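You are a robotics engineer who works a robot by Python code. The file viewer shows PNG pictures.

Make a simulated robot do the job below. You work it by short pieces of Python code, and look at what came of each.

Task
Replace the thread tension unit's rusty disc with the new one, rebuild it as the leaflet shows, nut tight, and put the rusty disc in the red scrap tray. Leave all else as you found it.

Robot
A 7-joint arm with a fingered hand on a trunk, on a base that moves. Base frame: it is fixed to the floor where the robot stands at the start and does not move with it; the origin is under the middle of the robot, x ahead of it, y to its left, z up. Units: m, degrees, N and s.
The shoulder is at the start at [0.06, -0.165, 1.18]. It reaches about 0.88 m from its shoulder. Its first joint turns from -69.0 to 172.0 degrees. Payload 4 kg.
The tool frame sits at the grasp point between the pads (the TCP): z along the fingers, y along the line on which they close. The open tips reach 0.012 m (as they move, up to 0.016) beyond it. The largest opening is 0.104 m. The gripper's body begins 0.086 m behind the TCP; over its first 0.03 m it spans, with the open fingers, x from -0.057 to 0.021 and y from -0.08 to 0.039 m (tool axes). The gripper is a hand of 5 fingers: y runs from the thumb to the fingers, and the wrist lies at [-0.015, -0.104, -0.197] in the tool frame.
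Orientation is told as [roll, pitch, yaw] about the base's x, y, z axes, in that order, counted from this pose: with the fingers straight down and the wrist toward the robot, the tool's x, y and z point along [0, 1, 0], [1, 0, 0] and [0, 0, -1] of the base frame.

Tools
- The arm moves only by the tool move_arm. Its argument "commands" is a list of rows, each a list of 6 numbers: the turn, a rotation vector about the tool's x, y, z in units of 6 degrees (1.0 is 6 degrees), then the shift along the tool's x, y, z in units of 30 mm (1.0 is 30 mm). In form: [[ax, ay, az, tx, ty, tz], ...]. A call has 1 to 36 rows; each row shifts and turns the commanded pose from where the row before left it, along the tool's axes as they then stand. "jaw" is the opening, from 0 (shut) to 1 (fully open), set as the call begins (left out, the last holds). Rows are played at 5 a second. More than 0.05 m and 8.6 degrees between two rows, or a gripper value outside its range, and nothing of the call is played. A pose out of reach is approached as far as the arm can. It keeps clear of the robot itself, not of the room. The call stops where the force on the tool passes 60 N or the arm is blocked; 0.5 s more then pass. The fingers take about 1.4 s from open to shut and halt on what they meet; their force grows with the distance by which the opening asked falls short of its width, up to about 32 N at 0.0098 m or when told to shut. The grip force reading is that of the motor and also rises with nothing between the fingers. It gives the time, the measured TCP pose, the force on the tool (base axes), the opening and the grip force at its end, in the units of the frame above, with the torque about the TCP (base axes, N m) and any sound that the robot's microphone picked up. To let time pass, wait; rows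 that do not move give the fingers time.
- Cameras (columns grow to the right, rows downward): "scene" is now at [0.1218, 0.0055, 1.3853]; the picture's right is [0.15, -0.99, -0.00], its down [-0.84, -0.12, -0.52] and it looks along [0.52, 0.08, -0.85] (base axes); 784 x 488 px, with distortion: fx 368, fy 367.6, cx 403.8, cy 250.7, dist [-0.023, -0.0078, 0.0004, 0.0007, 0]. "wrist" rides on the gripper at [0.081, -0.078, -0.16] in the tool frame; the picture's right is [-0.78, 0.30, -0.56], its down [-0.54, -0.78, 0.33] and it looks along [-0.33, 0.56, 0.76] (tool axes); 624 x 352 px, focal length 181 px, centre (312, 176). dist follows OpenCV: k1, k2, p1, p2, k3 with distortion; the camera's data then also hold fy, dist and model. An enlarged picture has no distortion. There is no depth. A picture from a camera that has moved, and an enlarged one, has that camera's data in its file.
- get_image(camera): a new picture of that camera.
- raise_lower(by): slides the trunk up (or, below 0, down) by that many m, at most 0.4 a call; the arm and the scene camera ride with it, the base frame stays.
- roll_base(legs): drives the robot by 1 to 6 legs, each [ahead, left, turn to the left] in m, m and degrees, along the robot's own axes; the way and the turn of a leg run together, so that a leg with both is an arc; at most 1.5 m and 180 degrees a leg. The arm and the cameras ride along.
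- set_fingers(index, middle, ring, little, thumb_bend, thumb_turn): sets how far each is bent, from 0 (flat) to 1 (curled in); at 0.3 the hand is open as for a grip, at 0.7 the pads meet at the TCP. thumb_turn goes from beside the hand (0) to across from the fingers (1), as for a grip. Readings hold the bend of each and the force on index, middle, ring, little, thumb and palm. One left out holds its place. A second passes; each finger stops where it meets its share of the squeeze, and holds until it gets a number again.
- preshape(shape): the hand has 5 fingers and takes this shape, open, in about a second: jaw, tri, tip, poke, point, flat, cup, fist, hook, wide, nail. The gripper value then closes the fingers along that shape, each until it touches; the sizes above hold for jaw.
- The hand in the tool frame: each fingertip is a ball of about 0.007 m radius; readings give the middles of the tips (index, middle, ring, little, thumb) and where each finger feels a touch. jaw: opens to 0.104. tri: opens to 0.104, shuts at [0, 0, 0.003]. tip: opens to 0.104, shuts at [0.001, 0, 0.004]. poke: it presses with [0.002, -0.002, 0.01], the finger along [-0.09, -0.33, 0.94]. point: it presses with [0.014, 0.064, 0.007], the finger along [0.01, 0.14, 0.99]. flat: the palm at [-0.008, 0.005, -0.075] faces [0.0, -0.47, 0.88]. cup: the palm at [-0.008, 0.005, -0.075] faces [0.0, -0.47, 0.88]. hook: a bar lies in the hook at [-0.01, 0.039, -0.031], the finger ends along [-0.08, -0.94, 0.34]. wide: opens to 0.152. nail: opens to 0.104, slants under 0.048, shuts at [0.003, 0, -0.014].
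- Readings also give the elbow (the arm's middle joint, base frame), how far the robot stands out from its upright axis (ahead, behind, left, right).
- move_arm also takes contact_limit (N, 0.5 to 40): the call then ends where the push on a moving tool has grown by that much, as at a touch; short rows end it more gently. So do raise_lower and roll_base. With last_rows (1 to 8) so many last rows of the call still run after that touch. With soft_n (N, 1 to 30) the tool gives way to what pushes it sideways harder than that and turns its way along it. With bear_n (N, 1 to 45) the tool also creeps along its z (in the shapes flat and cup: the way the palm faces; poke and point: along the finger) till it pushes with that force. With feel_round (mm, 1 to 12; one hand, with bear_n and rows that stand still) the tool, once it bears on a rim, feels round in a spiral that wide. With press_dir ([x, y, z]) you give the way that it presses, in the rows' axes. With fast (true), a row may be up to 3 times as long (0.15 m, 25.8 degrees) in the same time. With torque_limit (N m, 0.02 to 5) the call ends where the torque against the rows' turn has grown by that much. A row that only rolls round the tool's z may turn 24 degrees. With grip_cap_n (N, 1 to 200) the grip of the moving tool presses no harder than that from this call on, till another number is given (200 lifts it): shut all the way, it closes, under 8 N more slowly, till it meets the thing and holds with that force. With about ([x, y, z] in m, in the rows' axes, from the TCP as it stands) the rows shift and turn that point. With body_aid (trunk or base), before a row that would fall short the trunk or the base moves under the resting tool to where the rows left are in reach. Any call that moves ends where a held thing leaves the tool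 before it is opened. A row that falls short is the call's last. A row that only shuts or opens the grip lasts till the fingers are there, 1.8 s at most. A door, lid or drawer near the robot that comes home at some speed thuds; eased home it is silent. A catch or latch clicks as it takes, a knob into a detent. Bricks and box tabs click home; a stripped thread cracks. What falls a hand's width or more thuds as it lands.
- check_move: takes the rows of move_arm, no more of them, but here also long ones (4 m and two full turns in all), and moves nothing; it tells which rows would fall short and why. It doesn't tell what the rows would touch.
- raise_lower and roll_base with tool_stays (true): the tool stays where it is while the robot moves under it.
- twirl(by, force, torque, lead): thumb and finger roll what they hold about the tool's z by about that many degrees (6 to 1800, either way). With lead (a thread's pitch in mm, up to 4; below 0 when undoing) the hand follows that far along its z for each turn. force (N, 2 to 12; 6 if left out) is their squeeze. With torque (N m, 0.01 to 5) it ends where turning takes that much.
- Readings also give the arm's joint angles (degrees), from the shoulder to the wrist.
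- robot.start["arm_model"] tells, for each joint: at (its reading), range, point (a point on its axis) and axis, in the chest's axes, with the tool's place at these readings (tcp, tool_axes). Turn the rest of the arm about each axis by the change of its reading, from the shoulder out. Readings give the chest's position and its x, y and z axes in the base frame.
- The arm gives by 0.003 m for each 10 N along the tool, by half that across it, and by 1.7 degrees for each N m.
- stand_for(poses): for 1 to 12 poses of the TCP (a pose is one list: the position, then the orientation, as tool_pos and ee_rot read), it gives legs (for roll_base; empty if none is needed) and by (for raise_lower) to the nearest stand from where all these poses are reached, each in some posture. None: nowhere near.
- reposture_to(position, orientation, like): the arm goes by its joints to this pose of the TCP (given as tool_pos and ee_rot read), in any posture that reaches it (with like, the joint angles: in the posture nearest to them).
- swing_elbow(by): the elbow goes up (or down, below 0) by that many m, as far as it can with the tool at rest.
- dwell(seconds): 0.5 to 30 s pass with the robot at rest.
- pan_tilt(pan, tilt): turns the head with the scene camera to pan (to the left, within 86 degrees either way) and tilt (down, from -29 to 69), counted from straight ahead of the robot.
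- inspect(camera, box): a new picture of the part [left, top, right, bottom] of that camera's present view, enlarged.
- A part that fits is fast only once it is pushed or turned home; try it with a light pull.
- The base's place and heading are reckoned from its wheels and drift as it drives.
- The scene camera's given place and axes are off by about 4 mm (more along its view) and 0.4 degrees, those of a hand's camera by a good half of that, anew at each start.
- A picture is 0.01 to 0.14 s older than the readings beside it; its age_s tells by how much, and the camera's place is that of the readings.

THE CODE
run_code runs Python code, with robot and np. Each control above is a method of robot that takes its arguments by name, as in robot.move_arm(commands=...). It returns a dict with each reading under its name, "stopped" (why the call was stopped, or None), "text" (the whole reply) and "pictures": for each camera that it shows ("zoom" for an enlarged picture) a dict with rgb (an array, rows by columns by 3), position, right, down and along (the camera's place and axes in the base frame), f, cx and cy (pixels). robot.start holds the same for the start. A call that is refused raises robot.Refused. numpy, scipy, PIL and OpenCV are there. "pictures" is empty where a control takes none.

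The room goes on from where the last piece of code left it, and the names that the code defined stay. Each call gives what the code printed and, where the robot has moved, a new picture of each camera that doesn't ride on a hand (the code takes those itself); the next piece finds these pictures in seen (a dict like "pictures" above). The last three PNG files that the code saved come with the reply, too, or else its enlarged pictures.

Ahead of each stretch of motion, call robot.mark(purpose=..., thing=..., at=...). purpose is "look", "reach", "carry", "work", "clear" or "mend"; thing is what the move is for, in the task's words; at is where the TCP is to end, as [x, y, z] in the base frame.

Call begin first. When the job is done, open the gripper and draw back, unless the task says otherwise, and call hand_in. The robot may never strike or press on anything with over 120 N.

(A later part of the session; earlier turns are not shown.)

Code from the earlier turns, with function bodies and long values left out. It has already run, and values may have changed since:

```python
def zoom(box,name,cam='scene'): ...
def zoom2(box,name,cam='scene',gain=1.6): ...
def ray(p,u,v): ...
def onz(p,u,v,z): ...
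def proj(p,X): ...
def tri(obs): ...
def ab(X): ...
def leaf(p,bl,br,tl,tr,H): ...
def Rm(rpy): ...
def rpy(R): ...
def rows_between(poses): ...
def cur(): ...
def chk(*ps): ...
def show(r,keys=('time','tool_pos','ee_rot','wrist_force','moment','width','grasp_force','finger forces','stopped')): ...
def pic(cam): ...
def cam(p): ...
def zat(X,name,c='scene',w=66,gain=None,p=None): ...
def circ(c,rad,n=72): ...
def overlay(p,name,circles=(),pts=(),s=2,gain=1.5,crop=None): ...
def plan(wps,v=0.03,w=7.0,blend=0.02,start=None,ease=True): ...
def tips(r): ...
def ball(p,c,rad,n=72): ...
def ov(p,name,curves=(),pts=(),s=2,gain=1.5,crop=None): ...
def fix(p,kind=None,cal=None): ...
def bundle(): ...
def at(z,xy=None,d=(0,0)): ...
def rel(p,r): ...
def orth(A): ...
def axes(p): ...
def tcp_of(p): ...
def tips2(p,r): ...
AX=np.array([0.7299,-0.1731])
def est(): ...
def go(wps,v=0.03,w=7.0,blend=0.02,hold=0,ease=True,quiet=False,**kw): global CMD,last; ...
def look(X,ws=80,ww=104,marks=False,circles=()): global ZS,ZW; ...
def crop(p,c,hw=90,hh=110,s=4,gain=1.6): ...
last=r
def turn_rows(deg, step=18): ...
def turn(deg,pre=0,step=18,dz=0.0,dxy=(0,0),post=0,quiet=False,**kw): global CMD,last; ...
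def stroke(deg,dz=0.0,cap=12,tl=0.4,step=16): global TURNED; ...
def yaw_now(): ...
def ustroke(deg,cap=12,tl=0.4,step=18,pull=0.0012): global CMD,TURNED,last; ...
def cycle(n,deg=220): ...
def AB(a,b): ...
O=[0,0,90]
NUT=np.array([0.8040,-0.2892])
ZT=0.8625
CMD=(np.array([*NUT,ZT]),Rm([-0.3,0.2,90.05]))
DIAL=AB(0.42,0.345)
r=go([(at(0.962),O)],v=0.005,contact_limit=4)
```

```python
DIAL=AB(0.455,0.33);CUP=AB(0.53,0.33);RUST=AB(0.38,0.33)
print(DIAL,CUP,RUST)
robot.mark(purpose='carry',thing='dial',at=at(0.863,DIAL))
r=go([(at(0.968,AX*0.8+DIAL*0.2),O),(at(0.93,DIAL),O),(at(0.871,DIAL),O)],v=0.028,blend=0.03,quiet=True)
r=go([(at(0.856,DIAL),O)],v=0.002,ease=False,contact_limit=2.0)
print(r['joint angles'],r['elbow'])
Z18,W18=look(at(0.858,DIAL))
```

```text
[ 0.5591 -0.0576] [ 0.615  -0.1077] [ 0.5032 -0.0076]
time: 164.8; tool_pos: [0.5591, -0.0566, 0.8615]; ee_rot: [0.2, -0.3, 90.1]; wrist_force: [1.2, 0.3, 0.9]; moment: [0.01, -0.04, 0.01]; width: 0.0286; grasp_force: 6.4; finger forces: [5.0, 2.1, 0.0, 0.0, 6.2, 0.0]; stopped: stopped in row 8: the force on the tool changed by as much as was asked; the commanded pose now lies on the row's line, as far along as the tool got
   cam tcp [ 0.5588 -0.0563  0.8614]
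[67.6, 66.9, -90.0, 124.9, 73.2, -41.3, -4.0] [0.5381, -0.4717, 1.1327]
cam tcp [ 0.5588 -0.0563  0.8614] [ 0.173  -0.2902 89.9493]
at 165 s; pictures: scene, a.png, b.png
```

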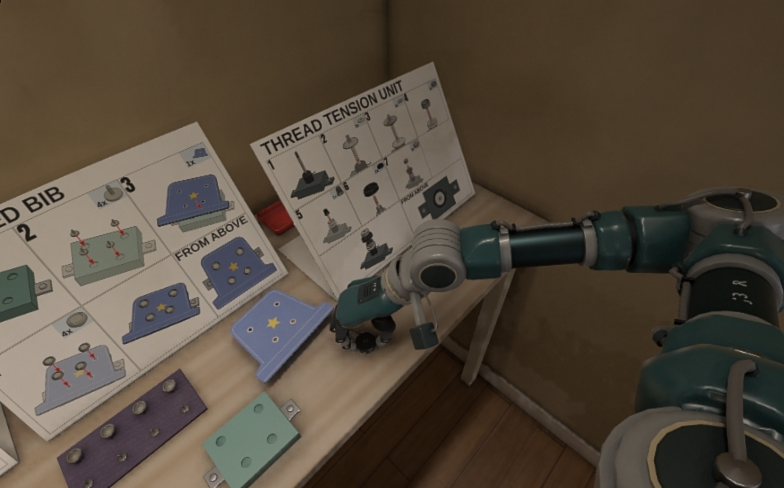

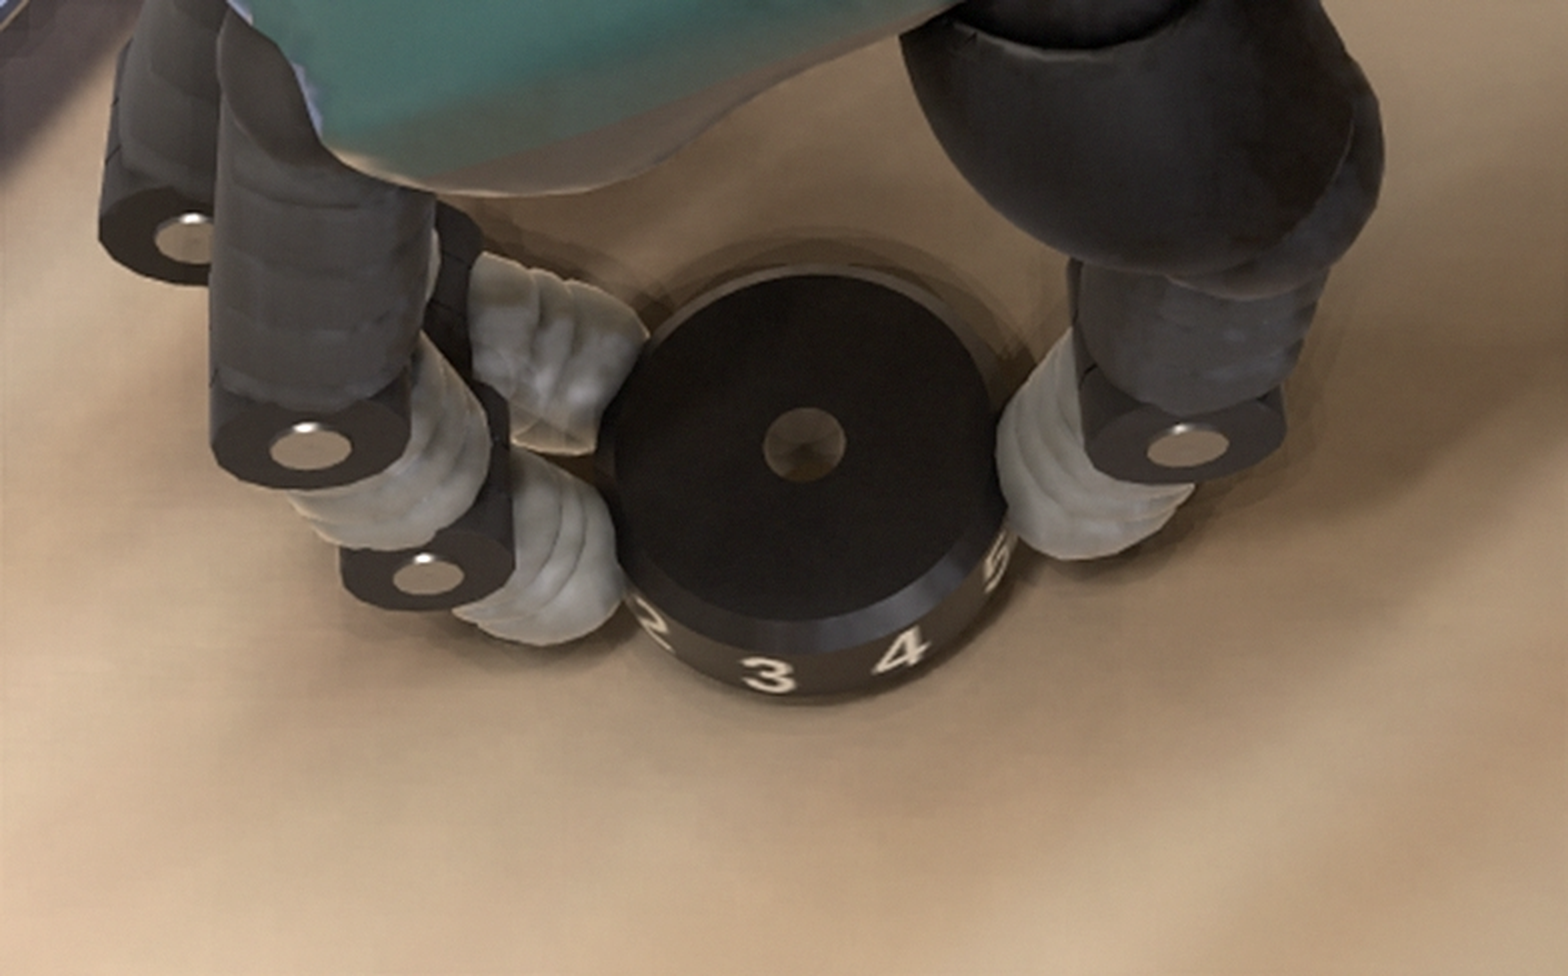

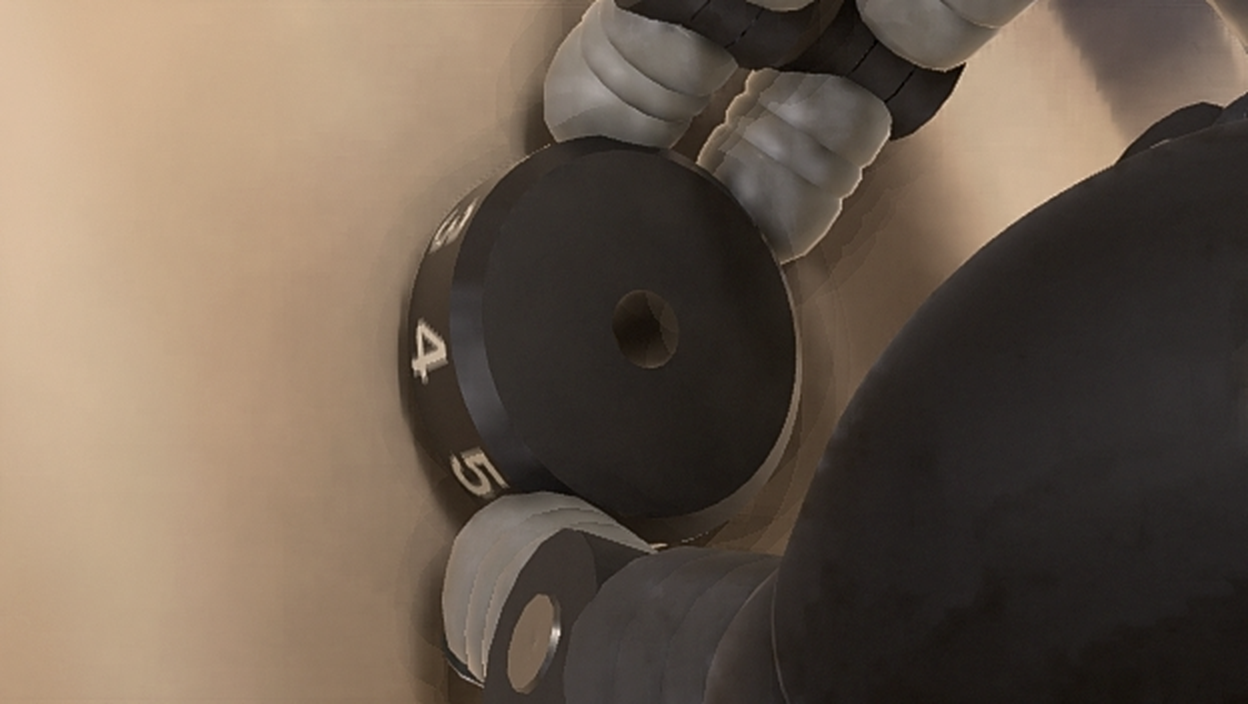

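```python
DIAL=np.array([0.5590,-0.0568]);ZTD=0.8615
CMD=(np.array([*DIAL,ZTD]),Rm([0.15,-0.25,90.0]))
robot.mark(purpose='clear',thing='dial',at=at(0.89,DIAL))
r=go([(at(ZTD+0.0005,DIAL),CMD[1])],jaw=0.047/0.104,hold=2,quiet=True)
Wd1=fix(zat(at(0.858,DIAL),'c.png',c='wrist',w=104))
robot.mark(purpose='reach',thing='cup with spring',at=at(0.908))
r=go([(at(0.90,DIAL),O),(at(0.972,DIAL*0.5+AX*0.5),O),(at(0.975),O),(at(0.925),O)],v=0.028,blend=0.025)
Z19,W19=look(at(0.905),ws=66,circles=[(at(0.9419),0.002),(at(0.9072),0.0125),(at(0.898),0.0125),(at(0.896),0.015),(at(0.8905),0.015),(at(0.919),0.006)])
```

```text
time: 169.7; tool_pos: [0.7306, -0.1726, 0.9253]; ee_rot: [0.2, 0.2, 89.6]; wrist_force: [-0.7, -0.8, -0.1]; moment: [0.0, -0.03, 0.0]; width: 0.0465; grasp_force: 0.0; finger forces: [0.1, 0.1, 0.1, 0.0, 0.1, 0.0]; stopped: None
   cam tcp [ 0.7299 -0.1744  0.9239]
cam tcp [ 0.7299 -0.1744  0.9239] [ 0.2991  0.1479 89.5677]
at 170 s; pictures: scene, c.png, a.png, b.png
```

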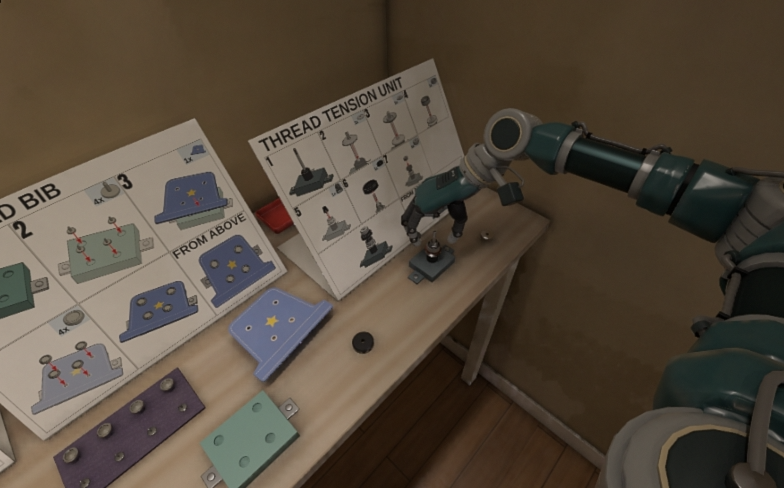

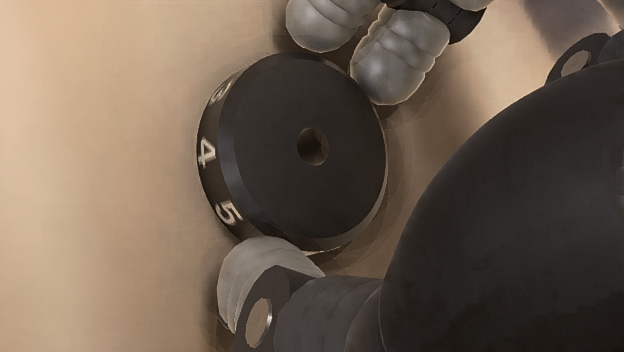

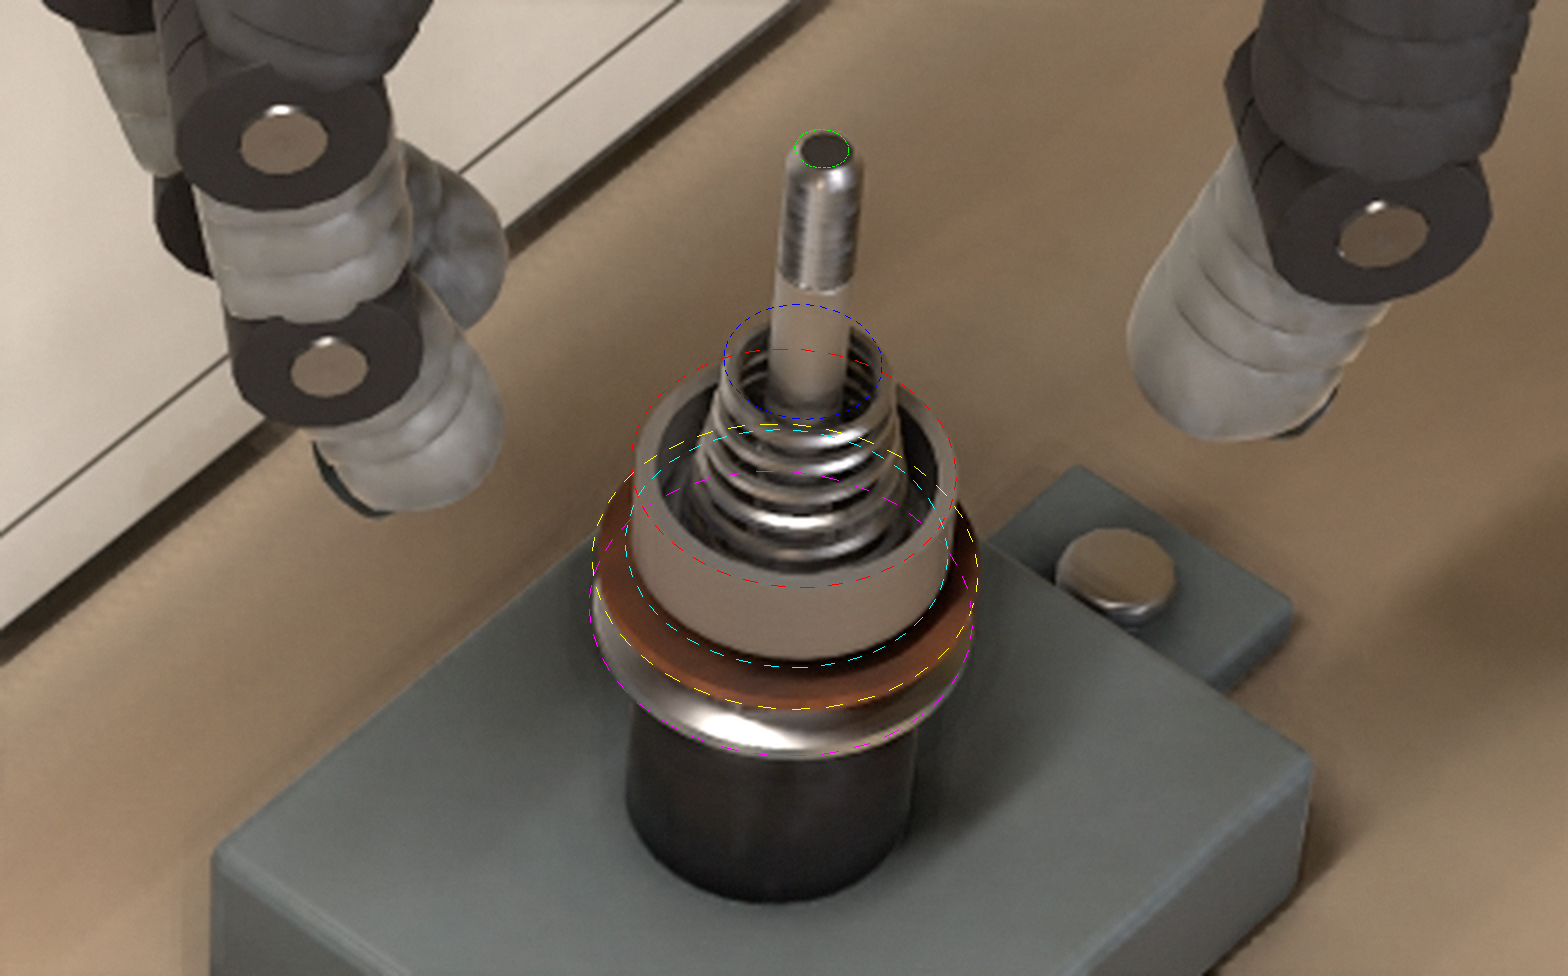

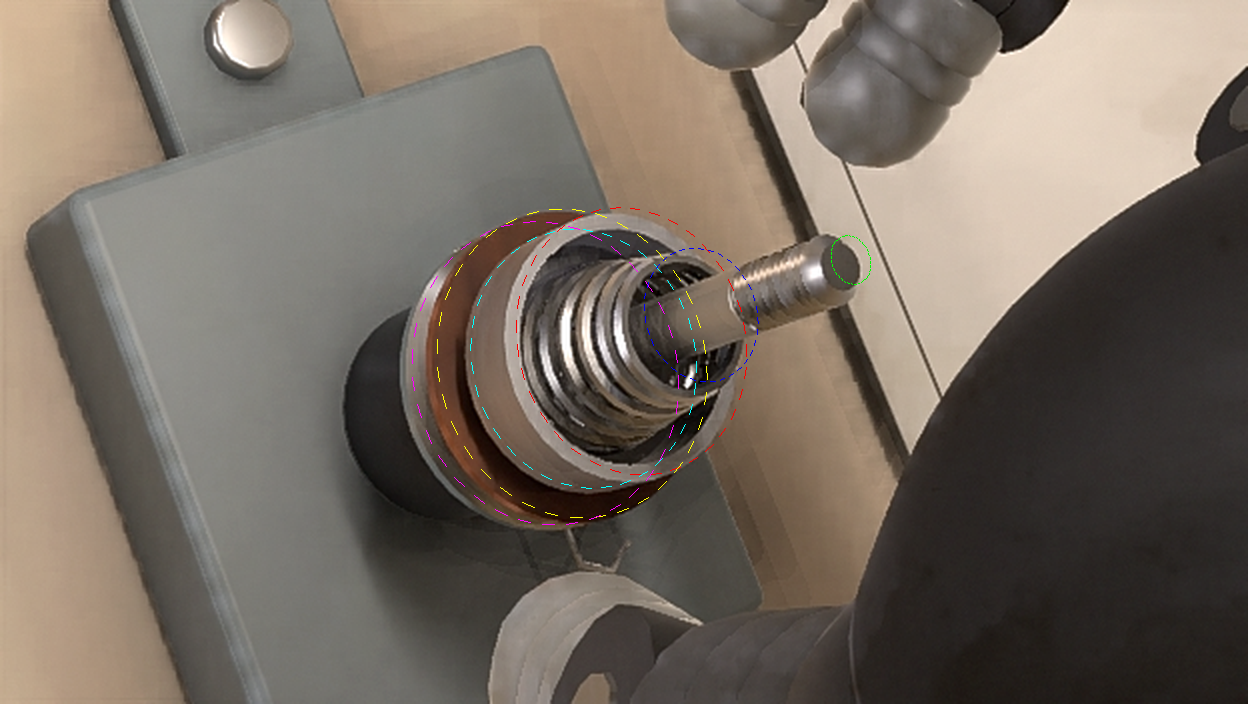

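```python
r=go([(at(0.9082),O)],v=0.008,jaw=0.038/0.104,quiet=True)
r=go([(at(0.9082),O)],jaw=0,grip_cap_n=8,hold=4)
print(r['fingertips'],r.get('touch'),r['mean force'])
Zc0,Wc0=look(at(0.905),ws=66)
```

```text
time: 173.0; tool_pos: [0.7296, -0.1724, 0.9088]; ee_rot: [0.2, 0.2, 89.6]; wrist_force: [-0.1, 0.9, 0.6]; moment: [0.0, -0.03, -0.02]; width: 0.0179; grasp_force: 8.1; finger forces: [3.6, 2.6, 0.1, 0.1, 5.9, 0.0]; stopped: None
   cam tcp [ 0.7284 -0.1725  0.9074]
[[0.0089, 0.0137, 0.0048], [-0.0092, 0.014, 0.0037], [-0.0247, -0.0074, -0.063], [-0.0356, -0.007, -0.0694], [-0.0001, -0.0186, 0.0033]] [[0.0073, 0.0105, 0.0042], [-0.0055, 0.0097, 0.004], None, None, [0.0, -0.0122, 0.0025]] [-0.04, 0.66, 0.09]
cam tcp [ 0.7284 -0.1725  0.9074] [ 0.1599  0.2101 89.6147]
at 173 s; pictures: scene, a.png, b.png
```

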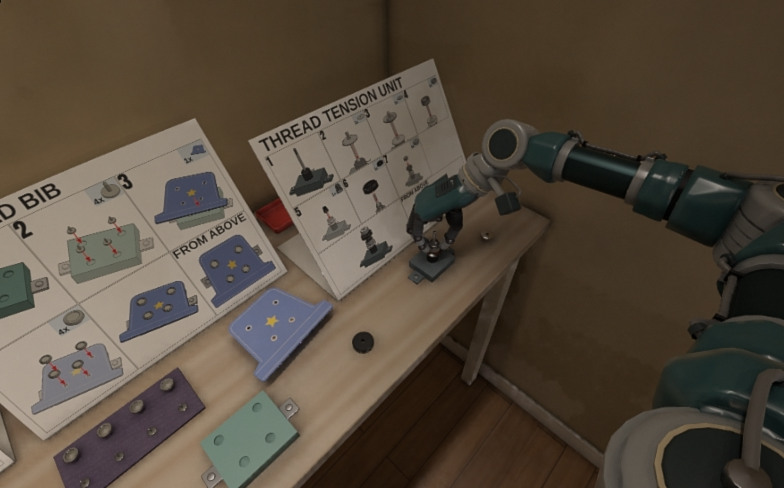

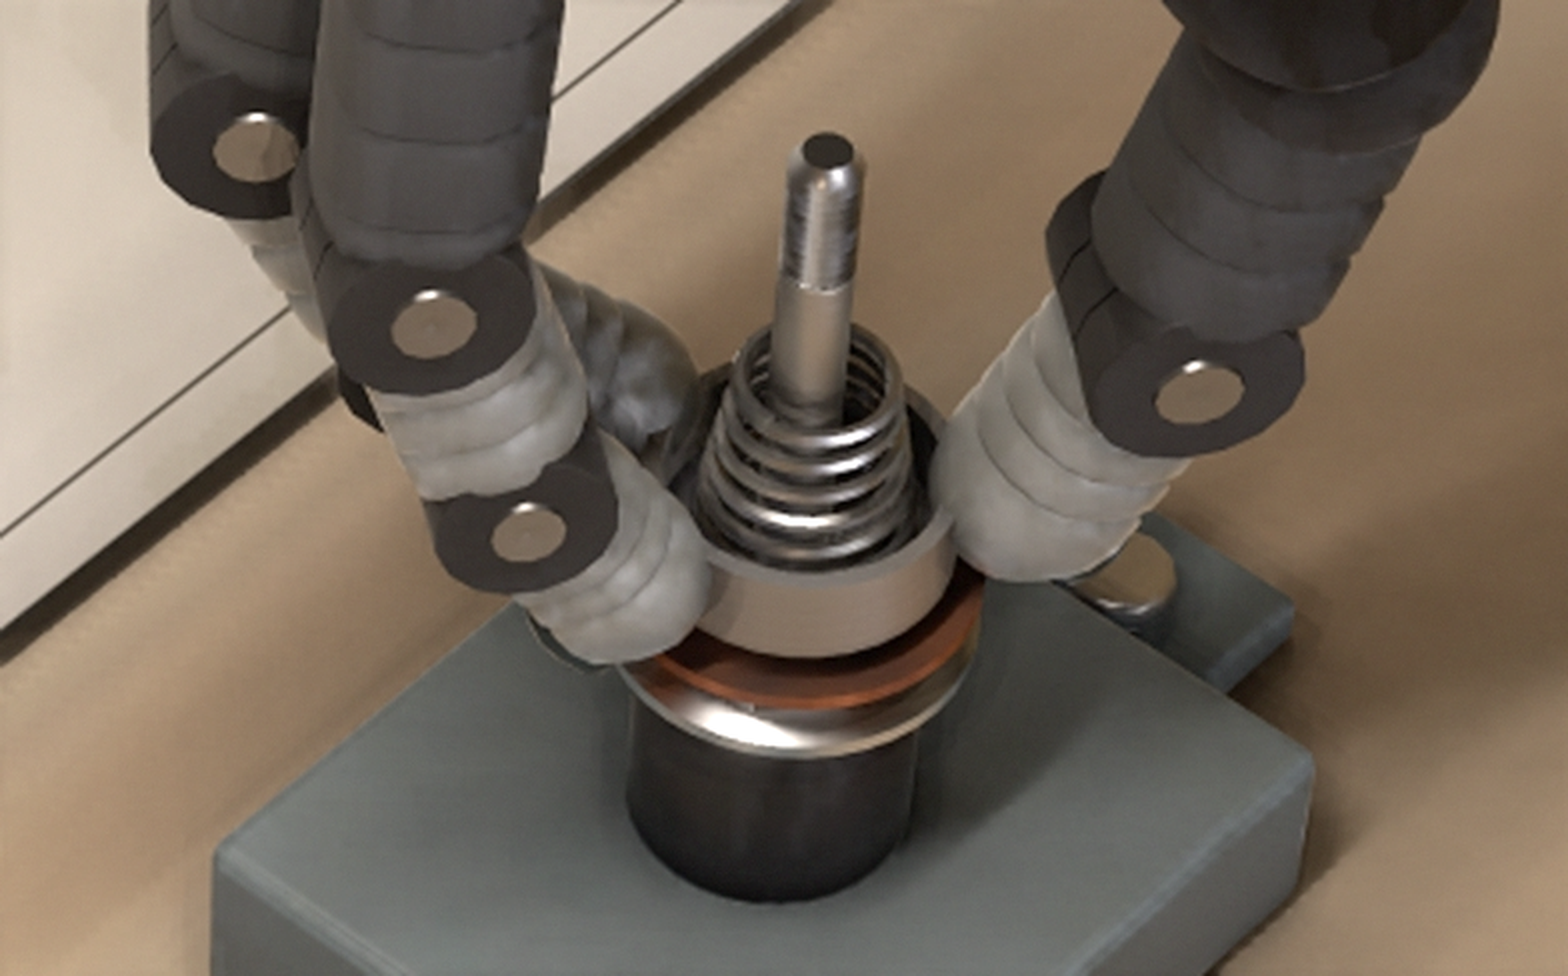

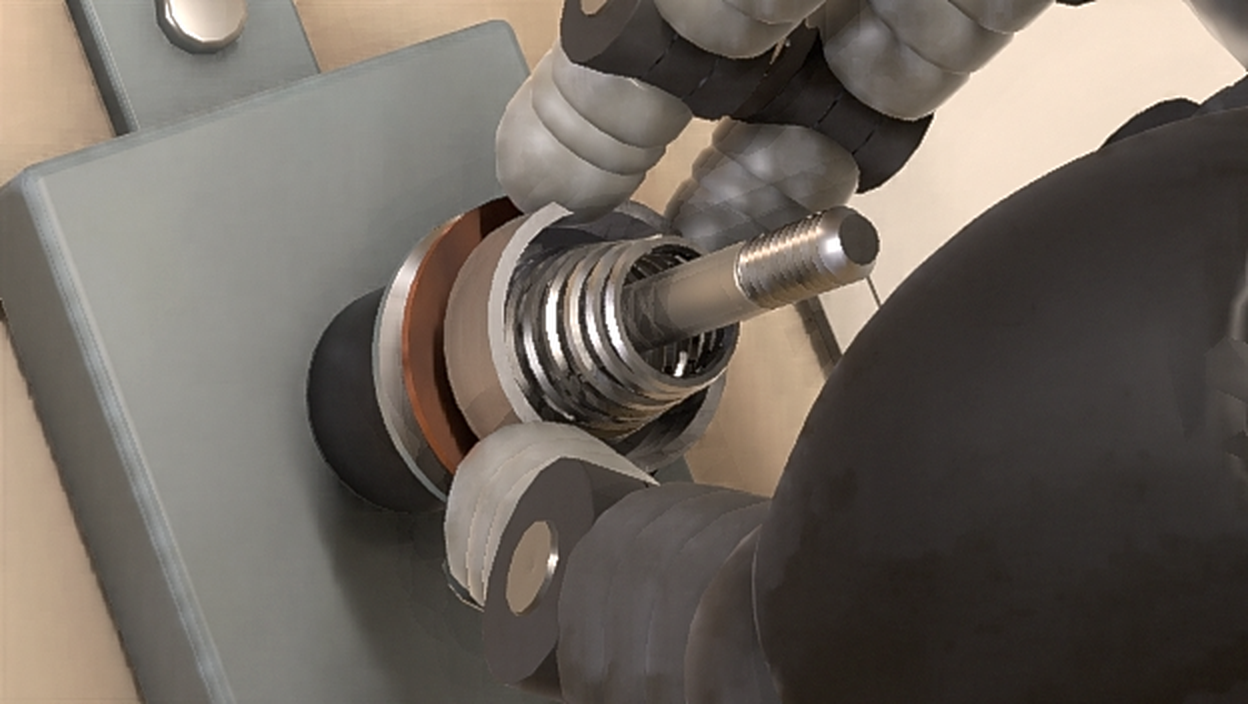

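```python
robot.mark(purpose='carry',thing='cup with spring',at=at(0.862,CUP))
r=go([(at(0.960,d=(0,0.0002)),O)],v=0.005,contact_limit=3.5)
Zc1,Wc1=look(at(0.93),ws=100)
```

```text
time: 175.8; tool_pos: [0.7311, -0.1731, 0.9618]; ee_rot: [0.2, 0.2, 89.6]; wrist_force: [-1.2, 0.5, 0.5]; moment: [0.02, 0.0, -0.05]; width: 0.0183; grasp_force: 8.3; finger forces: [4.1, 3.2, 0.1, 0.1, 6.5, 0.0]; stopped: None
   cam tcp [ 0.7291 -0.1744  0.9595]
cam tcp [ 0.7291 -0.1744  0.9595] [ 0.2711  0.2681 89.6513]
at 176 s; pictures: scene, a.png, b.png
```

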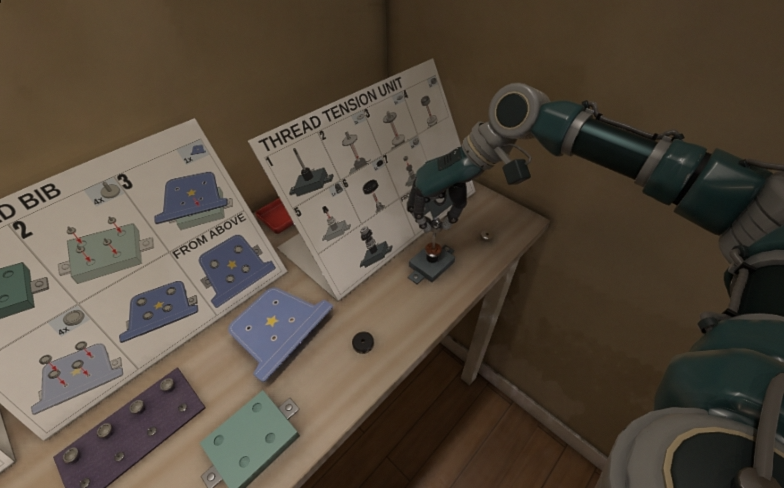

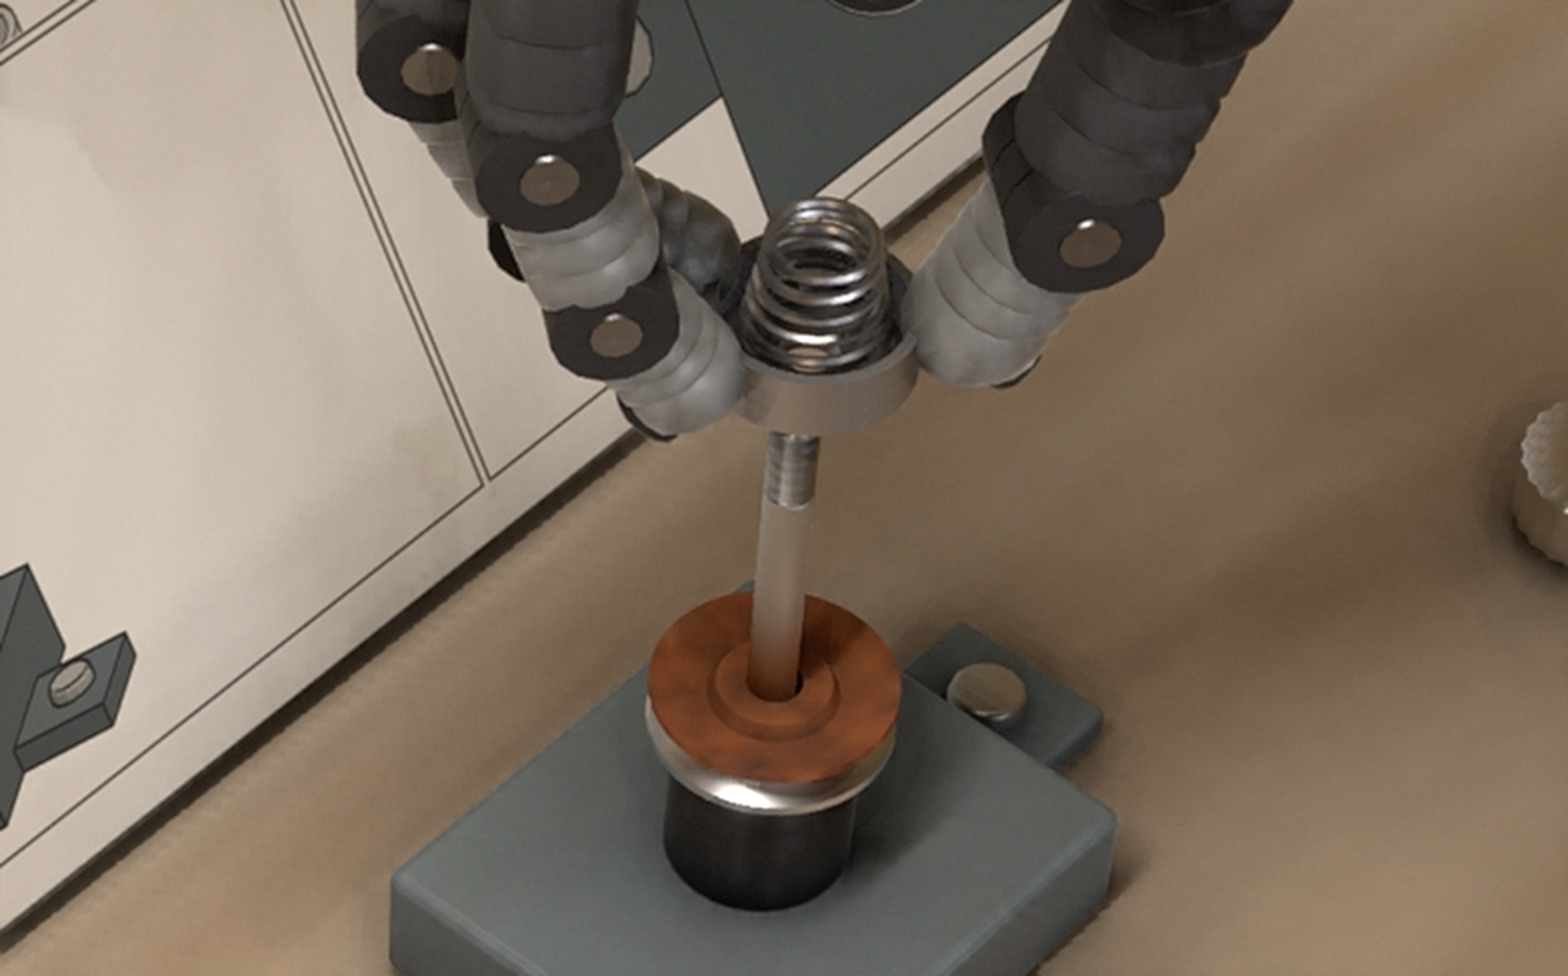

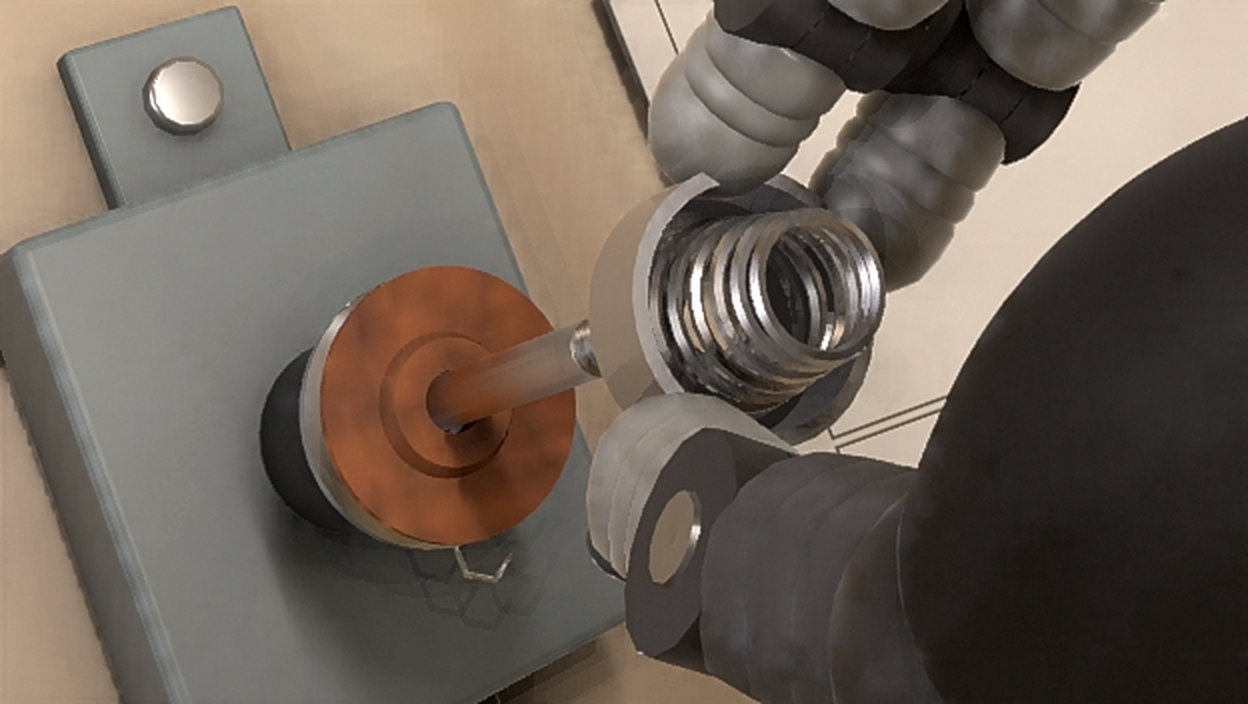

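```python
r=go([(at(0.964,AX*0.75+CUP*0.25),O),(at(0.93,CUP),O),(at(0.870,CUP),O)],v=0.02,blend=0.025,quiet=True)
r=go([(at(0.856,CUP),O)],v=0.002,ease=False,contact_limit=2.0)
Z20,W20=look(at(0.858,CUP),ws=66)
```

```text
time: 180.2; tool_pos: [0.615, -0.108, 0.862]; ee_rot: [0.3, 0.1, 89.6]; wrist_force: [1.0, -0.4, 1.6]; moment: [-0.03, 0.03, 0.05]; width: 0.0172; grasp_force: 7.9; finger forces: [4.5, 4.2, 0.0, 0.1, 7.2, 0.0]; stopped: stopped in row 6: the force on the tool changed by as much as was asked; the commanded pose now lies on the row's line, as far along as the tool got
   cam tcp [ 0.6151 -0.1073  0.8608]
cam tcp [ 0.6151 -0.1073  0.8608] [ 0.1567  0.1196 89.6121]
at 180 s; pictures: scene, a.png, b.png
```

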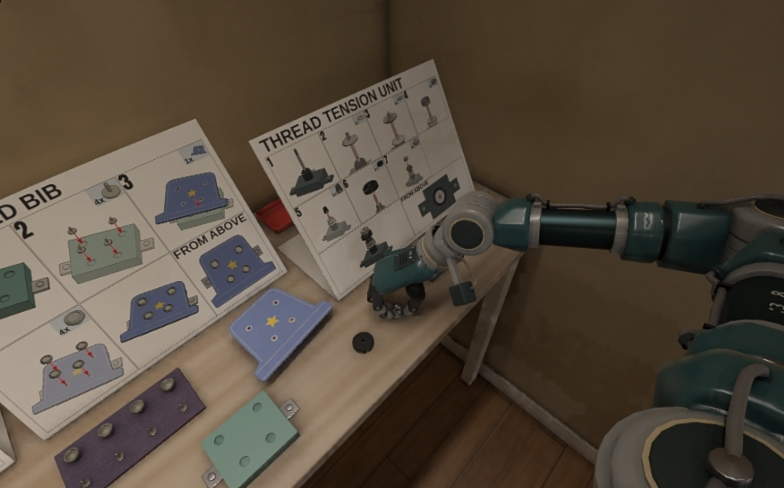

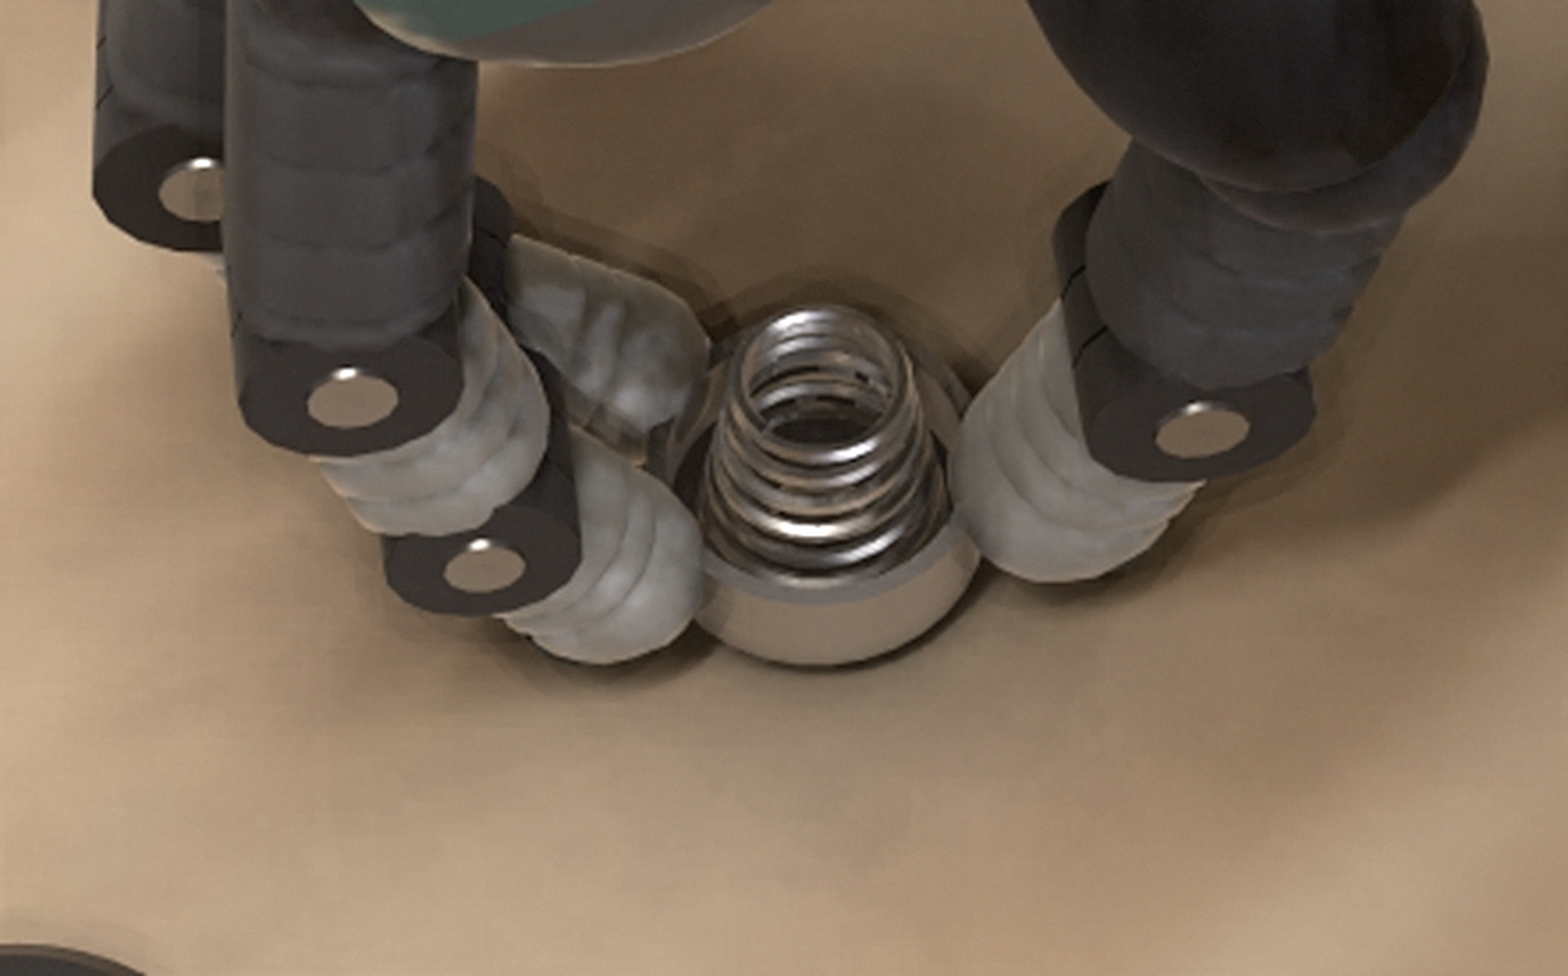

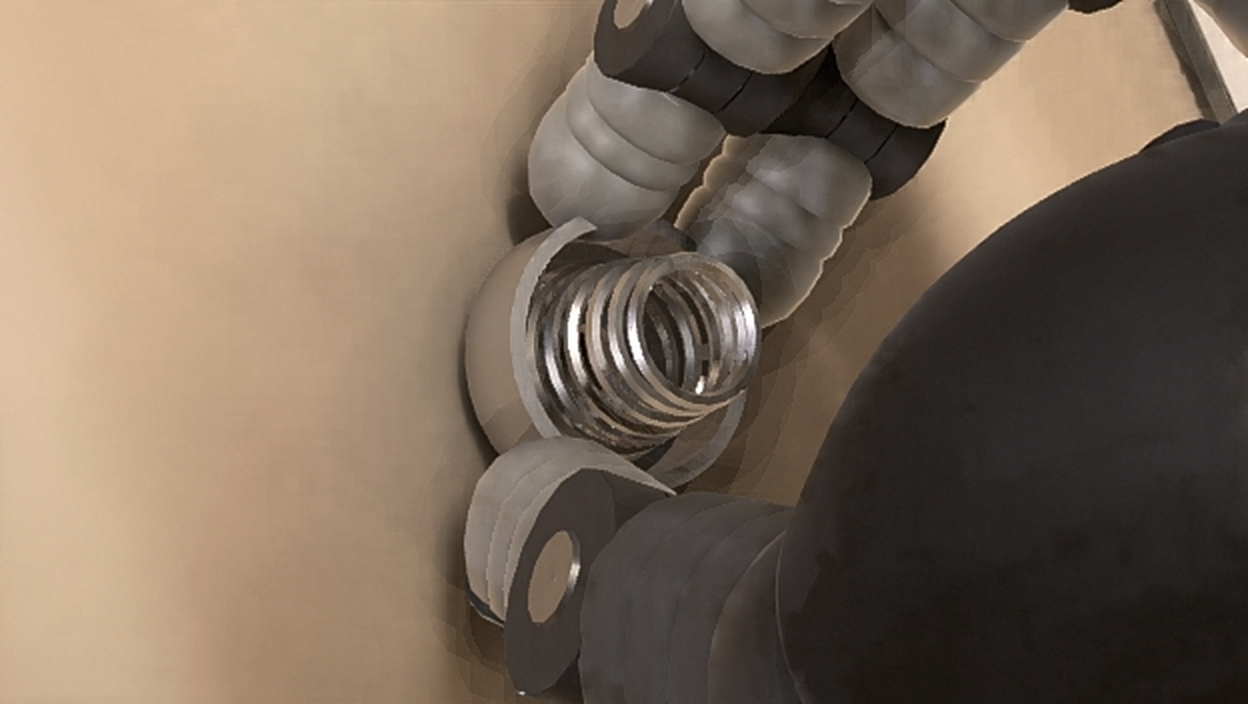

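```python
CUP=np.array([0.6150,-0.1077]);ZTC=0.8613
CMD=(np.array([*CUP,ZTC]),Rm([0.2,0.1,89.65]))
robot.mark(purpose='clear',thing='cup with spring',at=at(0.90,CUP))
r=go([(at(ZTC+0.0005,CUP),CMD[1])],jaw=0.044/0.104,hold=2,quiet=True)
Wc2=fix(zat(at(0.858,CUP),'c.png',c='wrist',w=104))
robot.mark(purpose='reach',thing='rusty disc',at=at(0.9015))
r=go([(at(0.91,CUP),O),(at(0.972,CUP*0.5+AX*0.5),O),(at(0.975),O),(at(0.925),O)],v=0.028,blend=0.025,quiet=True)
r=go([(at(0.9012),O)],v=0.008)
Z21,W21=look(at(0.90),ws=66,circles=[(at(0.9419),0.002),(at(0.8965),0.015),(at(0.8905),0.015)],marks=True)
```

```text
time: 186.1; tool_pos: [0.7296, -0.1724, 0.9022]; ee_rot: [-0.1, 0.2, 90.2]; wrist_force: [-0.4, -0.3, -0.5]; moment: [0.02, 0.0, -0.01]; width: 0.0436; grasp_force: 0.1; finger forces: [0.1, 0.1, 0.0, 0.1, 0.1, 0.0]; stopped: None
   cam tcp [ 0.7292 -0.1733  0.9011]
cam tcp [ 0.7292 -0.1733  0.9011] [-0.1548  0.1572 90.127 ]
at 186 s; pictures: scene, c.png, a.png, b.png
```

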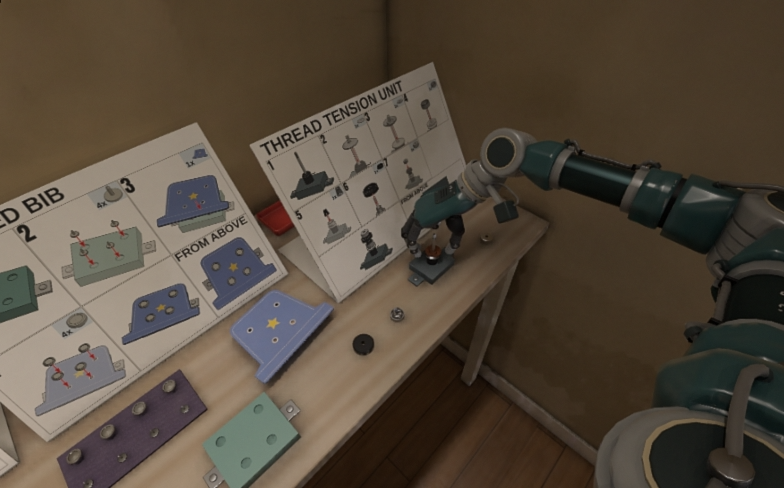

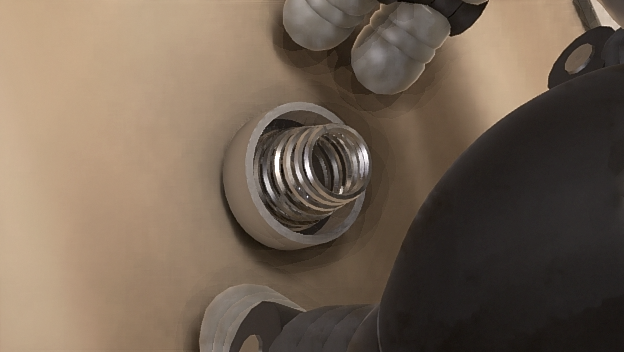

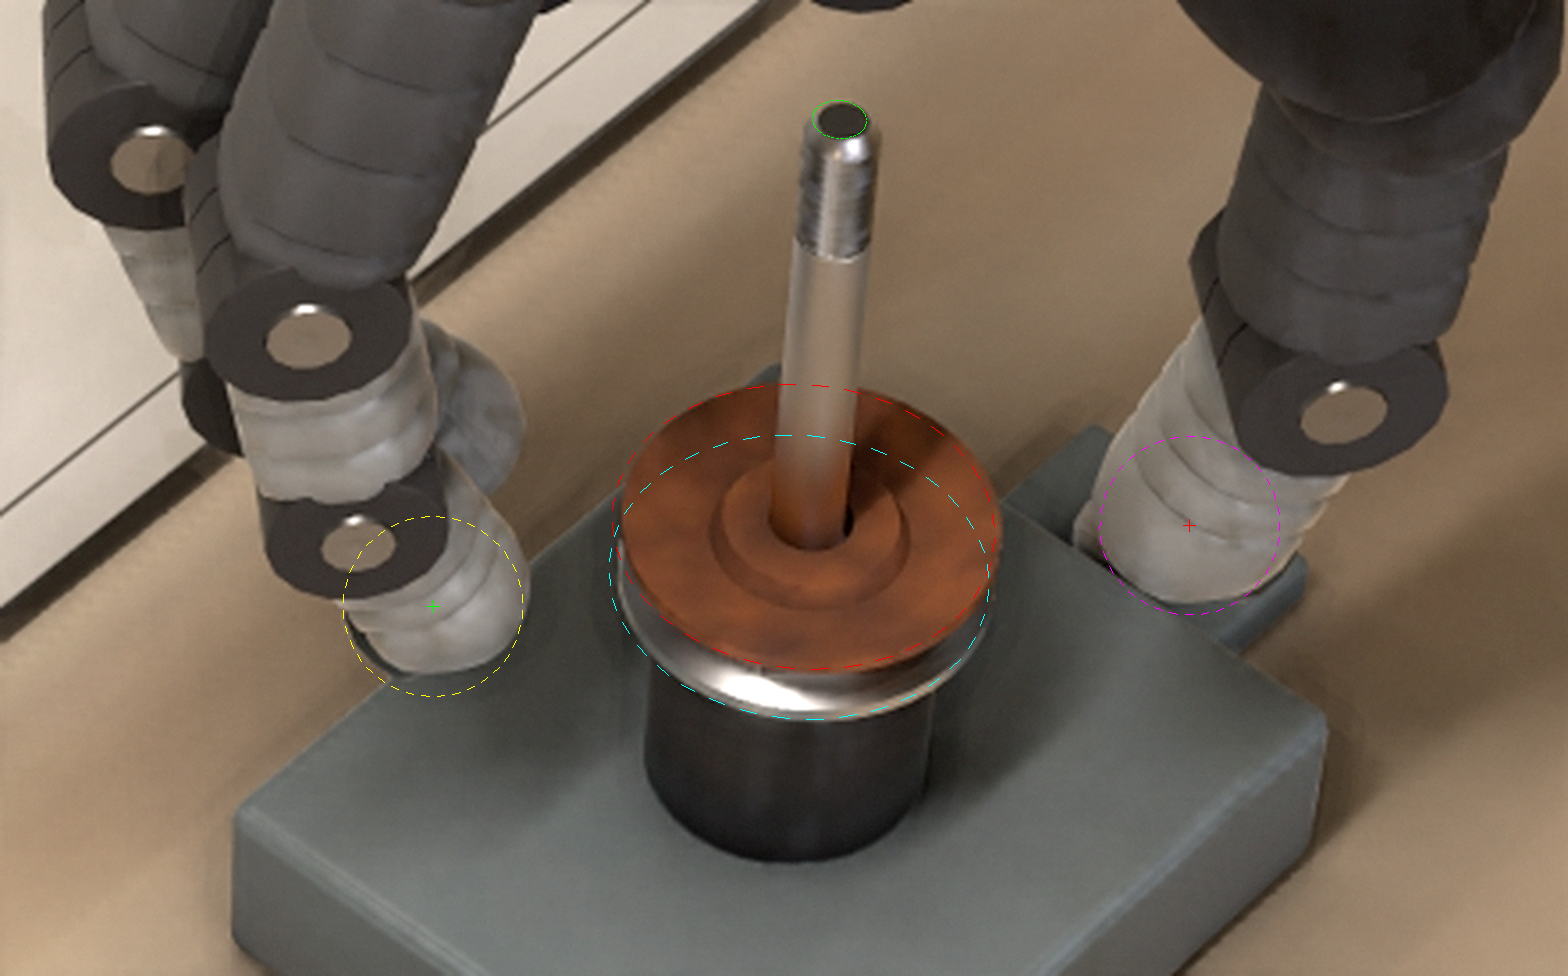

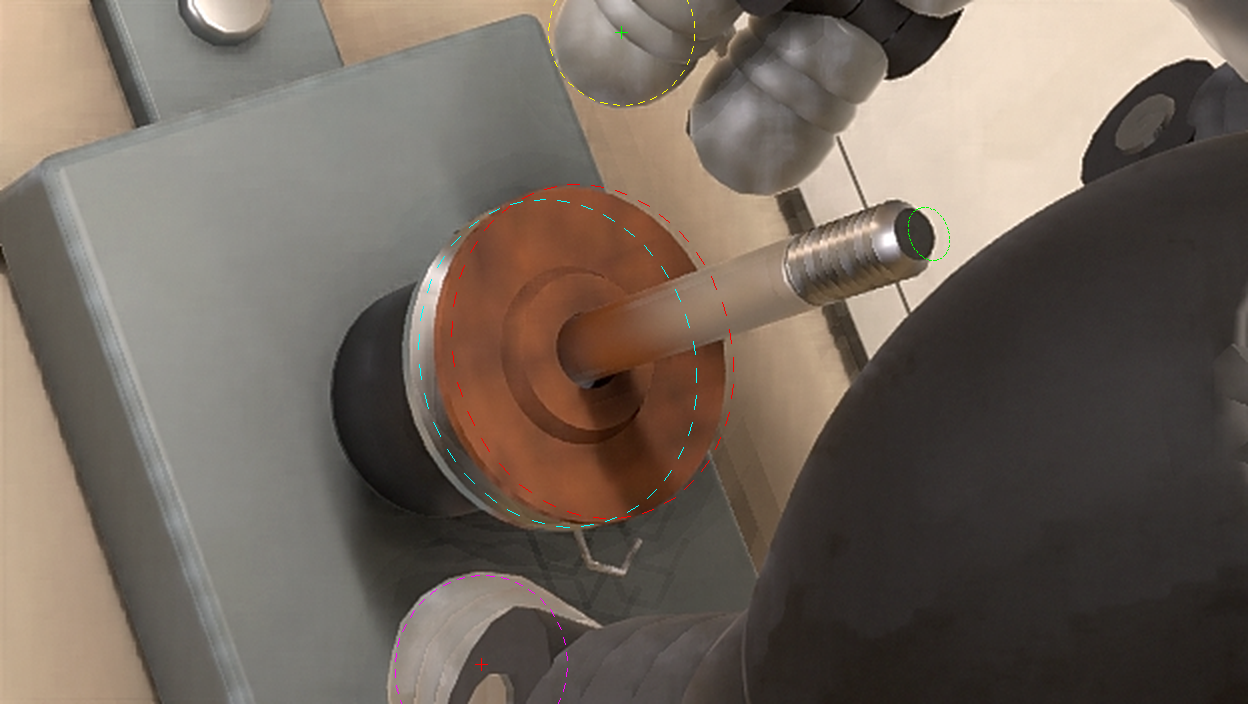

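```python
r=go([(at(0.9003),O)],jaw=0,grip_cap_n=6,hold=5)
print(r['fingertips'],r.get('touch'),r['mean force'])
Zr0,Wr0=look(at(0.90),ws=66)
import shutil;shutil.copy('b.png','c.png')
robot.mark(purpose='carry',thing='rusty disc',at=at(0.862,RUST))
r=go([(at(0.915),O)],v=0.004,contact_limit=3.5)
Zr1,Wr1=look(at(0.905),ws=66)
```

```text
time: 188.4; tool_pos: [0.7305, -0.1728, 0.9023]; ee_rot: [0.0, 0.2, 90.2]; wrist_force: [-0.2, 0.6, 1.2]; moment: [-0.03, 0.03, -0.02]; width: 0.0205; grasp_force: 5.8; finger forces: [3.7, 3.6, 0.0, 0.1, 5.7, 0.1]; stopped: None
   cam tcp [ 0.7305 -0.1733  0.9015]
[[0.0093, 0.0182, 0.0037], [-0.0078, 0.0166, 0.0035], [-0.0243, -0.0071, -0.0638], [-0.0357, -0.0072, -0.0685], [-0.0003, -0.0199, 0.0031]] [[0.0057, 0.0129, 0.0044], [-0.0042, 0.0146, 0.0037], None, None, [-0.0001, -0.0142, 0.005]] [-0.09, 0.99, 0.82]
cam tcp [ 0.7305 -0.1733  0.9015] [-0.1825  0.225  90.1368]
time: 189.8; tool_pos: [0.7299, -0.1721, 0.9069]; ee_rot: [-0.1, 0.2, 90.2]; wrist_force: [1.2, 2.7, 1.4]; moment: [0.0, 0.0, -0.03]; width: 0.0167; grasp_force: 5.4; finger forces: [1.3, 3.3, 0.0, 0.1, 1.1, 0.0]; stopped: stopped in row 4: the force on the tool changed by as much as was asked; the commanded pose now lies on the row's line, as far along as the tool got
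   cam tcp [ 0.7298 -0.1712  0.9057]
cam tcp [ 0.7298 -0.1712  0.9057] [-0.2354  0.0214 90.0913]
at 190 s; pictures: scene, c.png, a.png, b.png
```

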